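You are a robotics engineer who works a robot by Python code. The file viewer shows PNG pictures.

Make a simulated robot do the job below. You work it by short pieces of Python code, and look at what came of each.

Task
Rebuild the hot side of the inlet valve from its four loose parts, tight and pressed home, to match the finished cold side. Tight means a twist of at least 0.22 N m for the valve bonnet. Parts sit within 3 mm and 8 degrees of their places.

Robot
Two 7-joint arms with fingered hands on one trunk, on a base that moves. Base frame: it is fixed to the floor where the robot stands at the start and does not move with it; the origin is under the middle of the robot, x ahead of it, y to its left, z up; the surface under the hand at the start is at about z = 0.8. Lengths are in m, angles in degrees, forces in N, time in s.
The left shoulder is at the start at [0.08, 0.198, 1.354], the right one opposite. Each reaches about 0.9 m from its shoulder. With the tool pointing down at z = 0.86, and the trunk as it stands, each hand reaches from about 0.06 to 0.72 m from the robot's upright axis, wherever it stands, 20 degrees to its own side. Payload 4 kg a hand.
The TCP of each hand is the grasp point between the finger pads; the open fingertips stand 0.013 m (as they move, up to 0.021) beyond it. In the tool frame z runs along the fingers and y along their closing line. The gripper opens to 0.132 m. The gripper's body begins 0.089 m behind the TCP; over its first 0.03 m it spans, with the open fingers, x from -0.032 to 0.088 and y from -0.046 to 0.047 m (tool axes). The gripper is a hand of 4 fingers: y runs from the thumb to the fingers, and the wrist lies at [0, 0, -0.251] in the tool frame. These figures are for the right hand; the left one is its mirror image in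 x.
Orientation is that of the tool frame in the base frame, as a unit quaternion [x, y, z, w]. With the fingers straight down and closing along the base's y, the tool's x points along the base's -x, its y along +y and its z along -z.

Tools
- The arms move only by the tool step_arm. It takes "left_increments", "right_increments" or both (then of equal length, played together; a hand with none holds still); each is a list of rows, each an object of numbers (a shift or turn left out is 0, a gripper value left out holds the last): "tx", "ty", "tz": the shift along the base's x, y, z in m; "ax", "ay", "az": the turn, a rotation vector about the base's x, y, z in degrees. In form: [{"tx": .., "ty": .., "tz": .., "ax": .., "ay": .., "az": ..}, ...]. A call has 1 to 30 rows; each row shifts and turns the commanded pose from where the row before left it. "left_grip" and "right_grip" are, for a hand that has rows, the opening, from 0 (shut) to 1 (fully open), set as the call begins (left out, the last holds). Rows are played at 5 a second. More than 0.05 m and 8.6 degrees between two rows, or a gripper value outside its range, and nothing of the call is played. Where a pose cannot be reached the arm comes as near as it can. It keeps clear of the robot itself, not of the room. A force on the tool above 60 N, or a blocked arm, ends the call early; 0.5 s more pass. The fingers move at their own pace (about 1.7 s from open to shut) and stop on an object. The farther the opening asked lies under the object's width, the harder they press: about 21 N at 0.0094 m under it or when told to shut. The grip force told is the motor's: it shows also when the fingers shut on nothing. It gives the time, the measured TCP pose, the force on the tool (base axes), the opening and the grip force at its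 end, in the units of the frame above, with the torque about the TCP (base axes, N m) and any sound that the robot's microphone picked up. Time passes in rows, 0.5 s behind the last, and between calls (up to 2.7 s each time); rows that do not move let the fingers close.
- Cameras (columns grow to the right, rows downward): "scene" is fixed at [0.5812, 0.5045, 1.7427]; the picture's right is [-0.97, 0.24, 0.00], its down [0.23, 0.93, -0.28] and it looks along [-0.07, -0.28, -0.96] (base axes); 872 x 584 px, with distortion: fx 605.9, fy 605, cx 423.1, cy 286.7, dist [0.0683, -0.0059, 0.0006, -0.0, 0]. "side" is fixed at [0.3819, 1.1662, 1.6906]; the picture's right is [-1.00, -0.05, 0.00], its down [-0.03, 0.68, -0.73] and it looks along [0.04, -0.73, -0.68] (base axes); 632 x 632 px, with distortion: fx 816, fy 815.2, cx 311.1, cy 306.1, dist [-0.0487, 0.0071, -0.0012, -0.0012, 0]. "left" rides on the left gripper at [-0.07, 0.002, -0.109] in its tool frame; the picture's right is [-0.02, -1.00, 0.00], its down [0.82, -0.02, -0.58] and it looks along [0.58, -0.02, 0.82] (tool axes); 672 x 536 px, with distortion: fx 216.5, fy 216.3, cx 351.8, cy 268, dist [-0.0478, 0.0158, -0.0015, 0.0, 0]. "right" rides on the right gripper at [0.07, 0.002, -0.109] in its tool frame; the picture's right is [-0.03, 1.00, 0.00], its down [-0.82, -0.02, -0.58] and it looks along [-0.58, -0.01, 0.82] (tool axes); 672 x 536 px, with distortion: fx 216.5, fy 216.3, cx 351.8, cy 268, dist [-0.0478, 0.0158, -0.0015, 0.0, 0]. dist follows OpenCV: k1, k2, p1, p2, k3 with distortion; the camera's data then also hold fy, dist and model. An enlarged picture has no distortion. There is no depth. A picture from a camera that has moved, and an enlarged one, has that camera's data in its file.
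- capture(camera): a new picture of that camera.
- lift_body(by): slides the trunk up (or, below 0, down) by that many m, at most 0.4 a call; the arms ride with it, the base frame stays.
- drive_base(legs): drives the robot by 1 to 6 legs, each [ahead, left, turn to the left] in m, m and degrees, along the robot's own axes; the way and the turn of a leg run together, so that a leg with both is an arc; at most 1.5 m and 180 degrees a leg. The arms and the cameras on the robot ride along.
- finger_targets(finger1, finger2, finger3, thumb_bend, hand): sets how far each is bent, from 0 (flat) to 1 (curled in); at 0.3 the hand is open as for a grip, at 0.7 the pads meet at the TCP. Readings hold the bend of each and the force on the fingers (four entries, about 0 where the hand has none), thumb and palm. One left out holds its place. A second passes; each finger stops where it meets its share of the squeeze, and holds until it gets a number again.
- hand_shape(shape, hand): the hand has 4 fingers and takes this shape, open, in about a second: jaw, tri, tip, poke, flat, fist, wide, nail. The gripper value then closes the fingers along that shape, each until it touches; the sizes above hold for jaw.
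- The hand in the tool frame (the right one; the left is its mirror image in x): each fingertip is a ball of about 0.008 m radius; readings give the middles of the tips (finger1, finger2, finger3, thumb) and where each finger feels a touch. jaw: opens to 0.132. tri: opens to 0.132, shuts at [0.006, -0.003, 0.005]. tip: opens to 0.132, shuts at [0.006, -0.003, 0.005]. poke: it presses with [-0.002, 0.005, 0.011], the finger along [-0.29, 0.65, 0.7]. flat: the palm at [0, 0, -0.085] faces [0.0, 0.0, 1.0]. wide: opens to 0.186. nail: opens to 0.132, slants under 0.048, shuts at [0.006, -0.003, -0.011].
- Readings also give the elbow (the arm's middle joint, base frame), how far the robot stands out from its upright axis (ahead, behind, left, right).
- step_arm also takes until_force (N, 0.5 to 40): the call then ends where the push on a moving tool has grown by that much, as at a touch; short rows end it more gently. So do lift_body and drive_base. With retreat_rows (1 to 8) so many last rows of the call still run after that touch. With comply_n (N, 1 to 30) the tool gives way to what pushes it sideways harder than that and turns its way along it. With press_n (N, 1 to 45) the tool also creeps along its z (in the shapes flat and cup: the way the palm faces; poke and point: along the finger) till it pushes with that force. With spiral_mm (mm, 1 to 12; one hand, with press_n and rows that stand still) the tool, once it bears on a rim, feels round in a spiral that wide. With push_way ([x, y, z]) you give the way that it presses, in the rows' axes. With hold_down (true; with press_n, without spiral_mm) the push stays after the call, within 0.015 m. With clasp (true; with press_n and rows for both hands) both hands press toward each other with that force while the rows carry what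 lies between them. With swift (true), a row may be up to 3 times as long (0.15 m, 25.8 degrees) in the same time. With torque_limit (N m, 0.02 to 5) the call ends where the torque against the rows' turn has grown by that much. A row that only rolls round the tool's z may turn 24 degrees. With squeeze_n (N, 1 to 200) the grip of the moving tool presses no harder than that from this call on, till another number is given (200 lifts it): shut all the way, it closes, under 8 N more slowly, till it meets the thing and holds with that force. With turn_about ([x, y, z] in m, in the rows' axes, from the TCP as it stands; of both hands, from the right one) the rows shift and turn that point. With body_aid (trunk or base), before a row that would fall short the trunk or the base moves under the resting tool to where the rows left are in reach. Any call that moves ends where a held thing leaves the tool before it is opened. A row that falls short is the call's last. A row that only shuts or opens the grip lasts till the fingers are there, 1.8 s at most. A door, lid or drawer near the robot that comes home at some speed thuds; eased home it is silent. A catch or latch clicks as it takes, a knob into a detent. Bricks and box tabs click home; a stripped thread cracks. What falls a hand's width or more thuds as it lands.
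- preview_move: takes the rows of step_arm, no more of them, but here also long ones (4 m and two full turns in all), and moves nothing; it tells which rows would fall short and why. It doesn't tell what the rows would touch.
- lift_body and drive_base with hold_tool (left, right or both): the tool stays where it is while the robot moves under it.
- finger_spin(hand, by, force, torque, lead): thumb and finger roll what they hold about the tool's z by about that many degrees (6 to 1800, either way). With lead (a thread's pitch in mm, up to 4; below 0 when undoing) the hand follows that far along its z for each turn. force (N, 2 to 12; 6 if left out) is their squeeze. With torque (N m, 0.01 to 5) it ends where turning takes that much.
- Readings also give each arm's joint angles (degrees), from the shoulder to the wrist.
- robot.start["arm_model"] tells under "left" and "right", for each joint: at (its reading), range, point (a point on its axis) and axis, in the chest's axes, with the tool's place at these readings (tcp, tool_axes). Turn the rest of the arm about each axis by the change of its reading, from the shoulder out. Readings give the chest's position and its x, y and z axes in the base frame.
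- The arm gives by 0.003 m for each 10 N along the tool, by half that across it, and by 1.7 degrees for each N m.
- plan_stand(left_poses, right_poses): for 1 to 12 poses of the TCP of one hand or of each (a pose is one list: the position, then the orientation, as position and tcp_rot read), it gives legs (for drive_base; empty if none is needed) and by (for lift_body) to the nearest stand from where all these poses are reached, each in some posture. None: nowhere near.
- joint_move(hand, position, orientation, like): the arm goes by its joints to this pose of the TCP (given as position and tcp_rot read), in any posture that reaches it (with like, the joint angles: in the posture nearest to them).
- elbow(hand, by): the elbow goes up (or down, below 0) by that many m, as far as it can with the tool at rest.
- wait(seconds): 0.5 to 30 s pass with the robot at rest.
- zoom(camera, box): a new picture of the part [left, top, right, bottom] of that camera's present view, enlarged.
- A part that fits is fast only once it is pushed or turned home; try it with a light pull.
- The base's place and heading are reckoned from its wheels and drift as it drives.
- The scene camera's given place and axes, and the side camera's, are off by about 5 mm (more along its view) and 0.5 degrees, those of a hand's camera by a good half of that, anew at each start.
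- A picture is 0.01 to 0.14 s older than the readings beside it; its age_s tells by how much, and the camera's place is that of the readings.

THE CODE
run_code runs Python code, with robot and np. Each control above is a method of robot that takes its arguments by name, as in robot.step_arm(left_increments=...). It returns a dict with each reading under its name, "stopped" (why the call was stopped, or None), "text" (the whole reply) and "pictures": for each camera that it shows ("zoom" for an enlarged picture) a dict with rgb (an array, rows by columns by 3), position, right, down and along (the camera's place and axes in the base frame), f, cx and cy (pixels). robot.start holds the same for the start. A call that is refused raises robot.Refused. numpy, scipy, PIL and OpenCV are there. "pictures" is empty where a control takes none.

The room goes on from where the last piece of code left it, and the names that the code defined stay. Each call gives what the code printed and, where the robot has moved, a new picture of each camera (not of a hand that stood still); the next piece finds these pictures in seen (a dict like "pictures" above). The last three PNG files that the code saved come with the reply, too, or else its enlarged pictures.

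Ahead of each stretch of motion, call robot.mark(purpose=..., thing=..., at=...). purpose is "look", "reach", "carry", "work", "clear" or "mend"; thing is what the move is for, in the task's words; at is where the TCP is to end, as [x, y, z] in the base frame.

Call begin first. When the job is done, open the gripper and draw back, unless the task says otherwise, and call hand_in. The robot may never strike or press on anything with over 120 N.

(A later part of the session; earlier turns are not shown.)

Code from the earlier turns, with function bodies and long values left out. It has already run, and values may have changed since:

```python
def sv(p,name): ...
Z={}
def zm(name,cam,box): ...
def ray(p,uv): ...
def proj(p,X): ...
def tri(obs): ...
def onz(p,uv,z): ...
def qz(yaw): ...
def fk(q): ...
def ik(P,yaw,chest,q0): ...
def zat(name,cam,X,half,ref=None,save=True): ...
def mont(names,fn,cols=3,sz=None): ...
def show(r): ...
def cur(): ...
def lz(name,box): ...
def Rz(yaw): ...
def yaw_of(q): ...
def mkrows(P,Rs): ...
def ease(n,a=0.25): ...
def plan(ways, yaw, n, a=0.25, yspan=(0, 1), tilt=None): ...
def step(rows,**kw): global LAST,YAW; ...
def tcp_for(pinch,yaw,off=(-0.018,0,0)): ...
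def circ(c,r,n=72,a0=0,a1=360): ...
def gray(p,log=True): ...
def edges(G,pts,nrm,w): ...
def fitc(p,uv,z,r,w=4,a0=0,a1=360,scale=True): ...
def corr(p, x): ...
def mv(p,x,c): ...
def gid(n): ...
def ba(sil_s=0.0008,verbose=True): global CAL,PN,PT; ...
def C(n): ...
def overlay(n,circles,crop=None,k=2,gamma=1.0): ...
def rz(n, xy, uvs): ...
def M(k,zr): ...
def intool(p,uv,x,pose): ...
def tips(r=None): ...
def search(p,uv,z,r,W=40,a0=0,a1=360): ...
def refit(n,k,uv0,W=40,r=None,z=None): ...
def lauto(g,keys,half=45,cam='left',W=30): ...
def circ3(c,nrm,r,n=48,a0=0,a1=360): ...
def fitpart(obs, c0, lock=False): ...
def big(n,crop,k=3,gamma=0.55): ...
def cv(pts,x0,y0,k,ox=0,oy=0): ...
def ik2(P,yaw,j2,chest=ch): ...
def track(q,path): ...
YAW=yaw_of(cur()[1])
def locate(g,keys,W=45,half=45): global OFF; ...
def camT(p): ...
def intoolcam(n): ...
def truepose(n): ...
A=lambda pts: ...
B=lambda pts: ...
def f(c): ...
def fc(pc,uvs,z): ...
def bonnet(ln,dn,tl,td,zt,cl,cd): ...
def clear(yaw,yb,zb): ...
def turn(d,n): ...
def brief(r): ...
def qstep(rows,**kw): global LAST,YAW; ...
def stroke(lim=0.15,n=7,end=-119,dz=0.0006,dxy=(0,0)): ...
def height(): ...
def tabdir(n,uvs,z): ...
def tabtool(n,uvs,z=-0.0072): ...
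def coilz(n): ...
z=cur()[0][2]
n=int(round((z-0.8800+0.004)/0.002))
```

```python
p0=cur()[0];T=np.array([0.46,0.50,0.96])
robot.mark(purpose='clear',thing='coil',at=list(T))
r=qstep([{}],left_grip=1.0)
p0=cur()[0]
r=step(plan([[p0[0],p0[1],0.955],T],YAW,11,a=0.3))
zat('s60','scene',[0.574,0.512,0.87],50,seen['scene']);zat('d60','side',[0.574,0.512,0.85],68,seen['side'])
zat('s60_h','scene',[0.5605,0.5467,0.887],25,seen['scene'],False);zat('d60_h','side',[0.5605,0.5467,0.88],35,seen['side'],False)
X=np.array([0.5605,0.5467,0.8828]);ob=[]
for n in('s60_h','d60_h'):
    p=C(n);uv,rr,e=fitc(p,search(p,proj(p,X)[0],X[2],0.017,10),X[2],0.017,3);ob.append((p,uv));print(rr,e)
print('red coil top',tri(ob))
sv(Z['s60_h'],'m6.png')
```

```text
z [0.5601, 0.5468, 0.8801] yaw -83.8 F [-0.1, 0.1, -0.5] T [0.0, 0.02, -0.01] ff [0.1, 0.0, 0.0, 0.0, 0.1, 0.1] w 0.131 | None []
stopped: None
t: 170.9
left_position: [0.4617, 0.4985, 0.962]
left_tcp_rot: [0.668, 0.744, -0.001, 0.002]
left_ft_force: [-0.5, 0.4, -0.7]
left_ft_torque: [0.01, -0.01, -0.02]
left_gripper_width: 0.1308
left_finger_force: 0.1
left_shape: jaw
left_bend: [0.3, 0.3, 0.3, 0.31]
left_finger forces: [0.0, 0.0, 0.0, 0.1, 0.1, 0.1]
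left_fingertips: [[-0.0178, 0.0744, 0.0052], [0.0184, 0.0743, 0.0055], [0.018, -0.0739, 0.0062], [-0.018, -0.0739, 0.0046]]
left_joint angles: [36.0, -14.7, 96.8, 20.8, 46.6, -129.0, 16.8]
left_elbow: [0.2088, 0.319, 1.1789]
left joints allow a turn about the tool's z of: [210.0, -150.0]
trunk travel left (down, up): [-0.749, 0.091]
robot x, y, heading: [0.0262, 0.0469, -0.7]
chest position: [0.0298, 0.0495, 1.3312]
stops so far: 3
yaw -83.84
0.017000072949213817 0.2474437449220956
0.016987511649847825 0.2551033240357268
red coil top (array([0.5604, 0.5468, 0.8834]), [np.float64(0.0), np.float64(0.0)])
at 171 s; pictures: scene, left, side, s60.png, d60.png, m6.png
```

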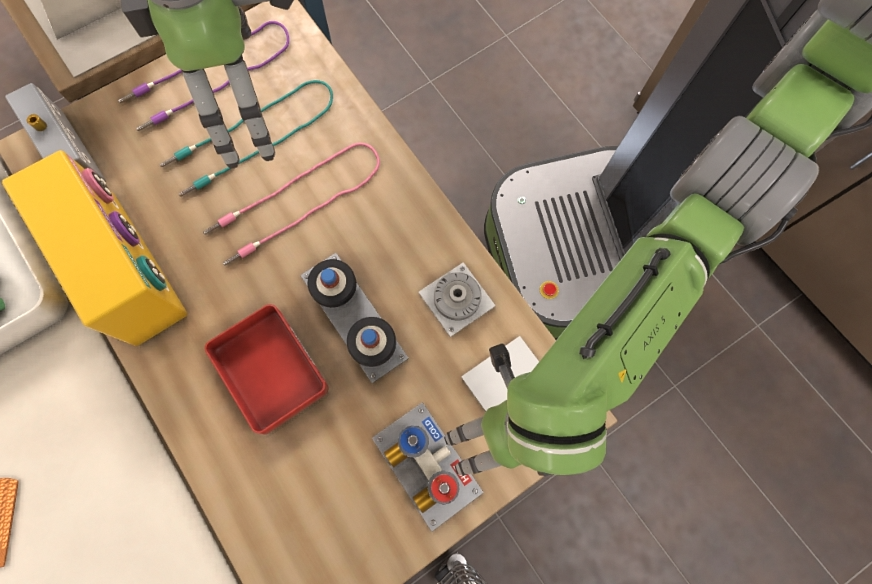

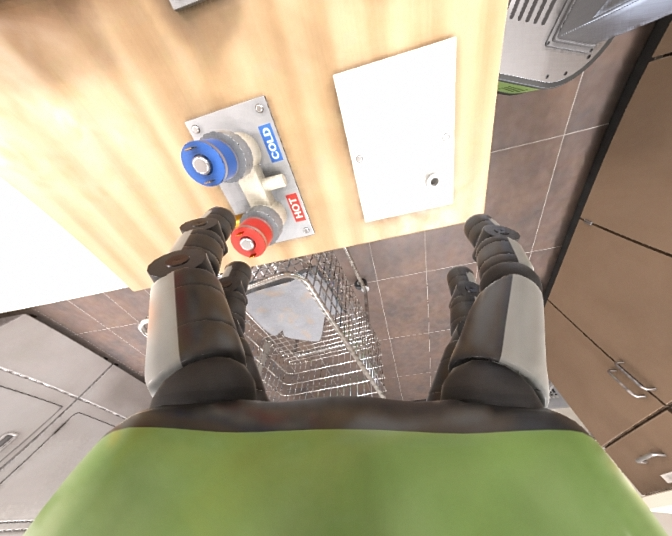

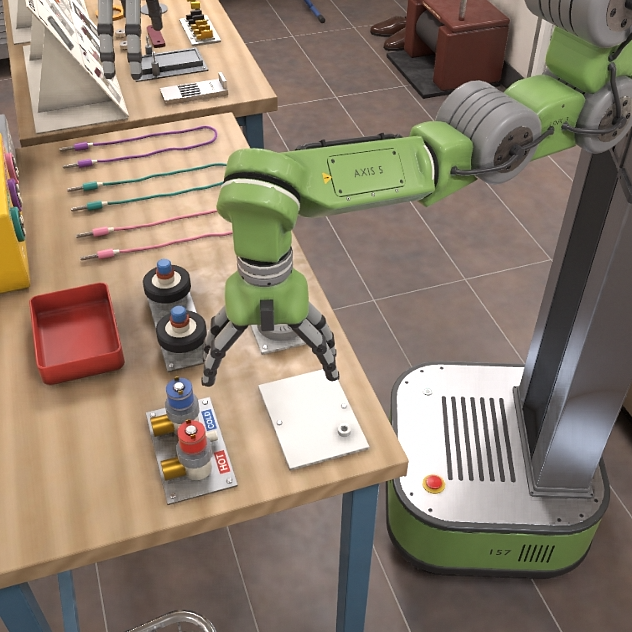

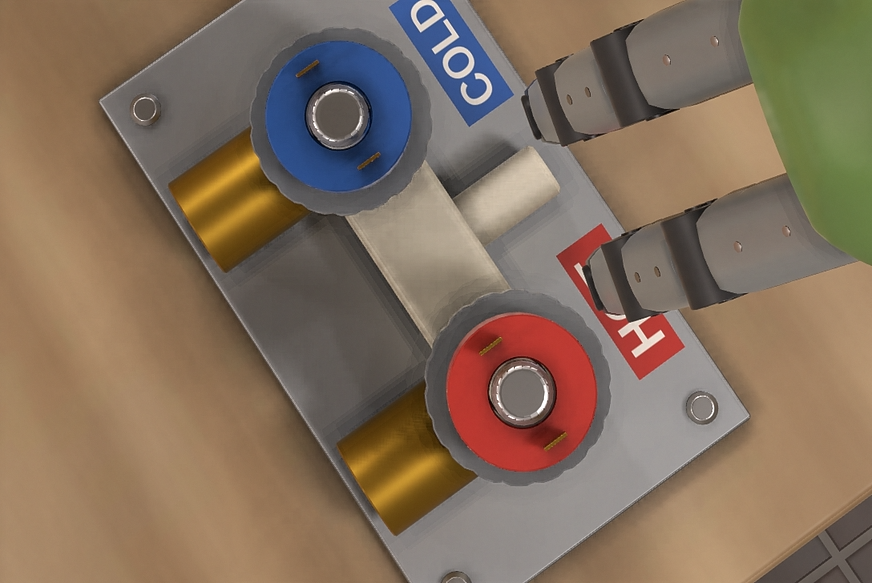

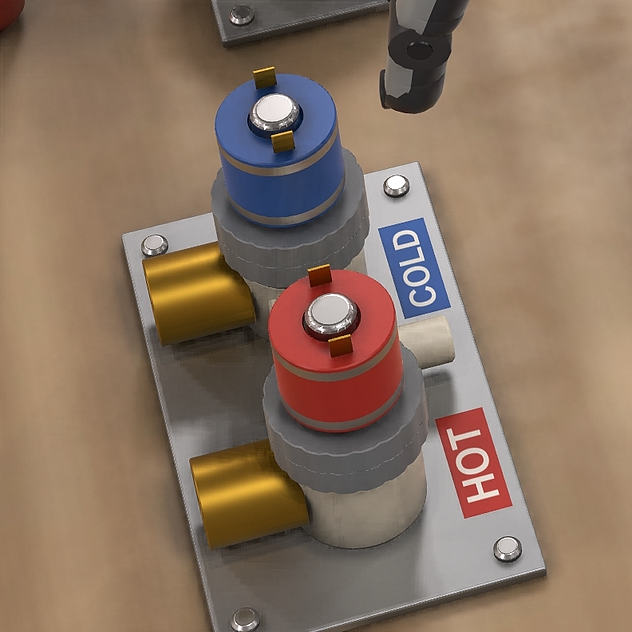

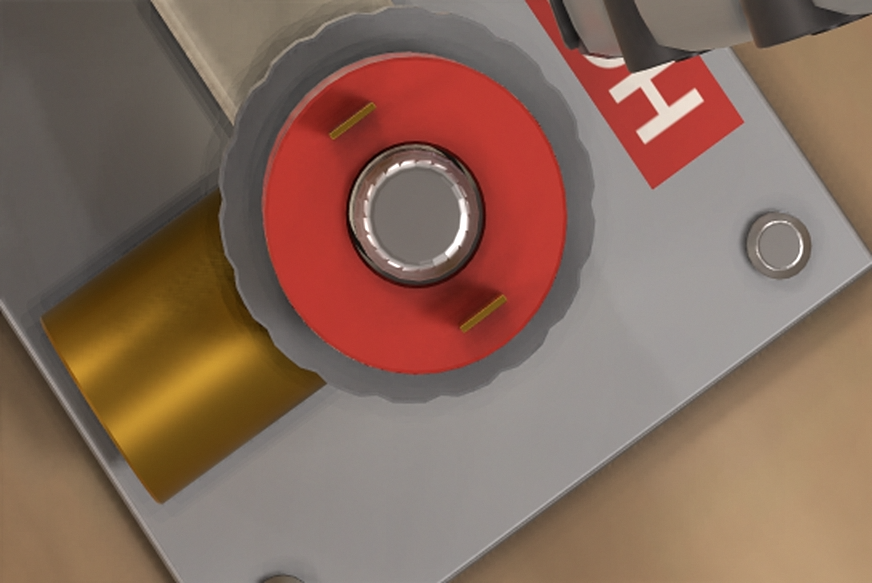

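Request:
hand_in()

```text
Handed in.
```

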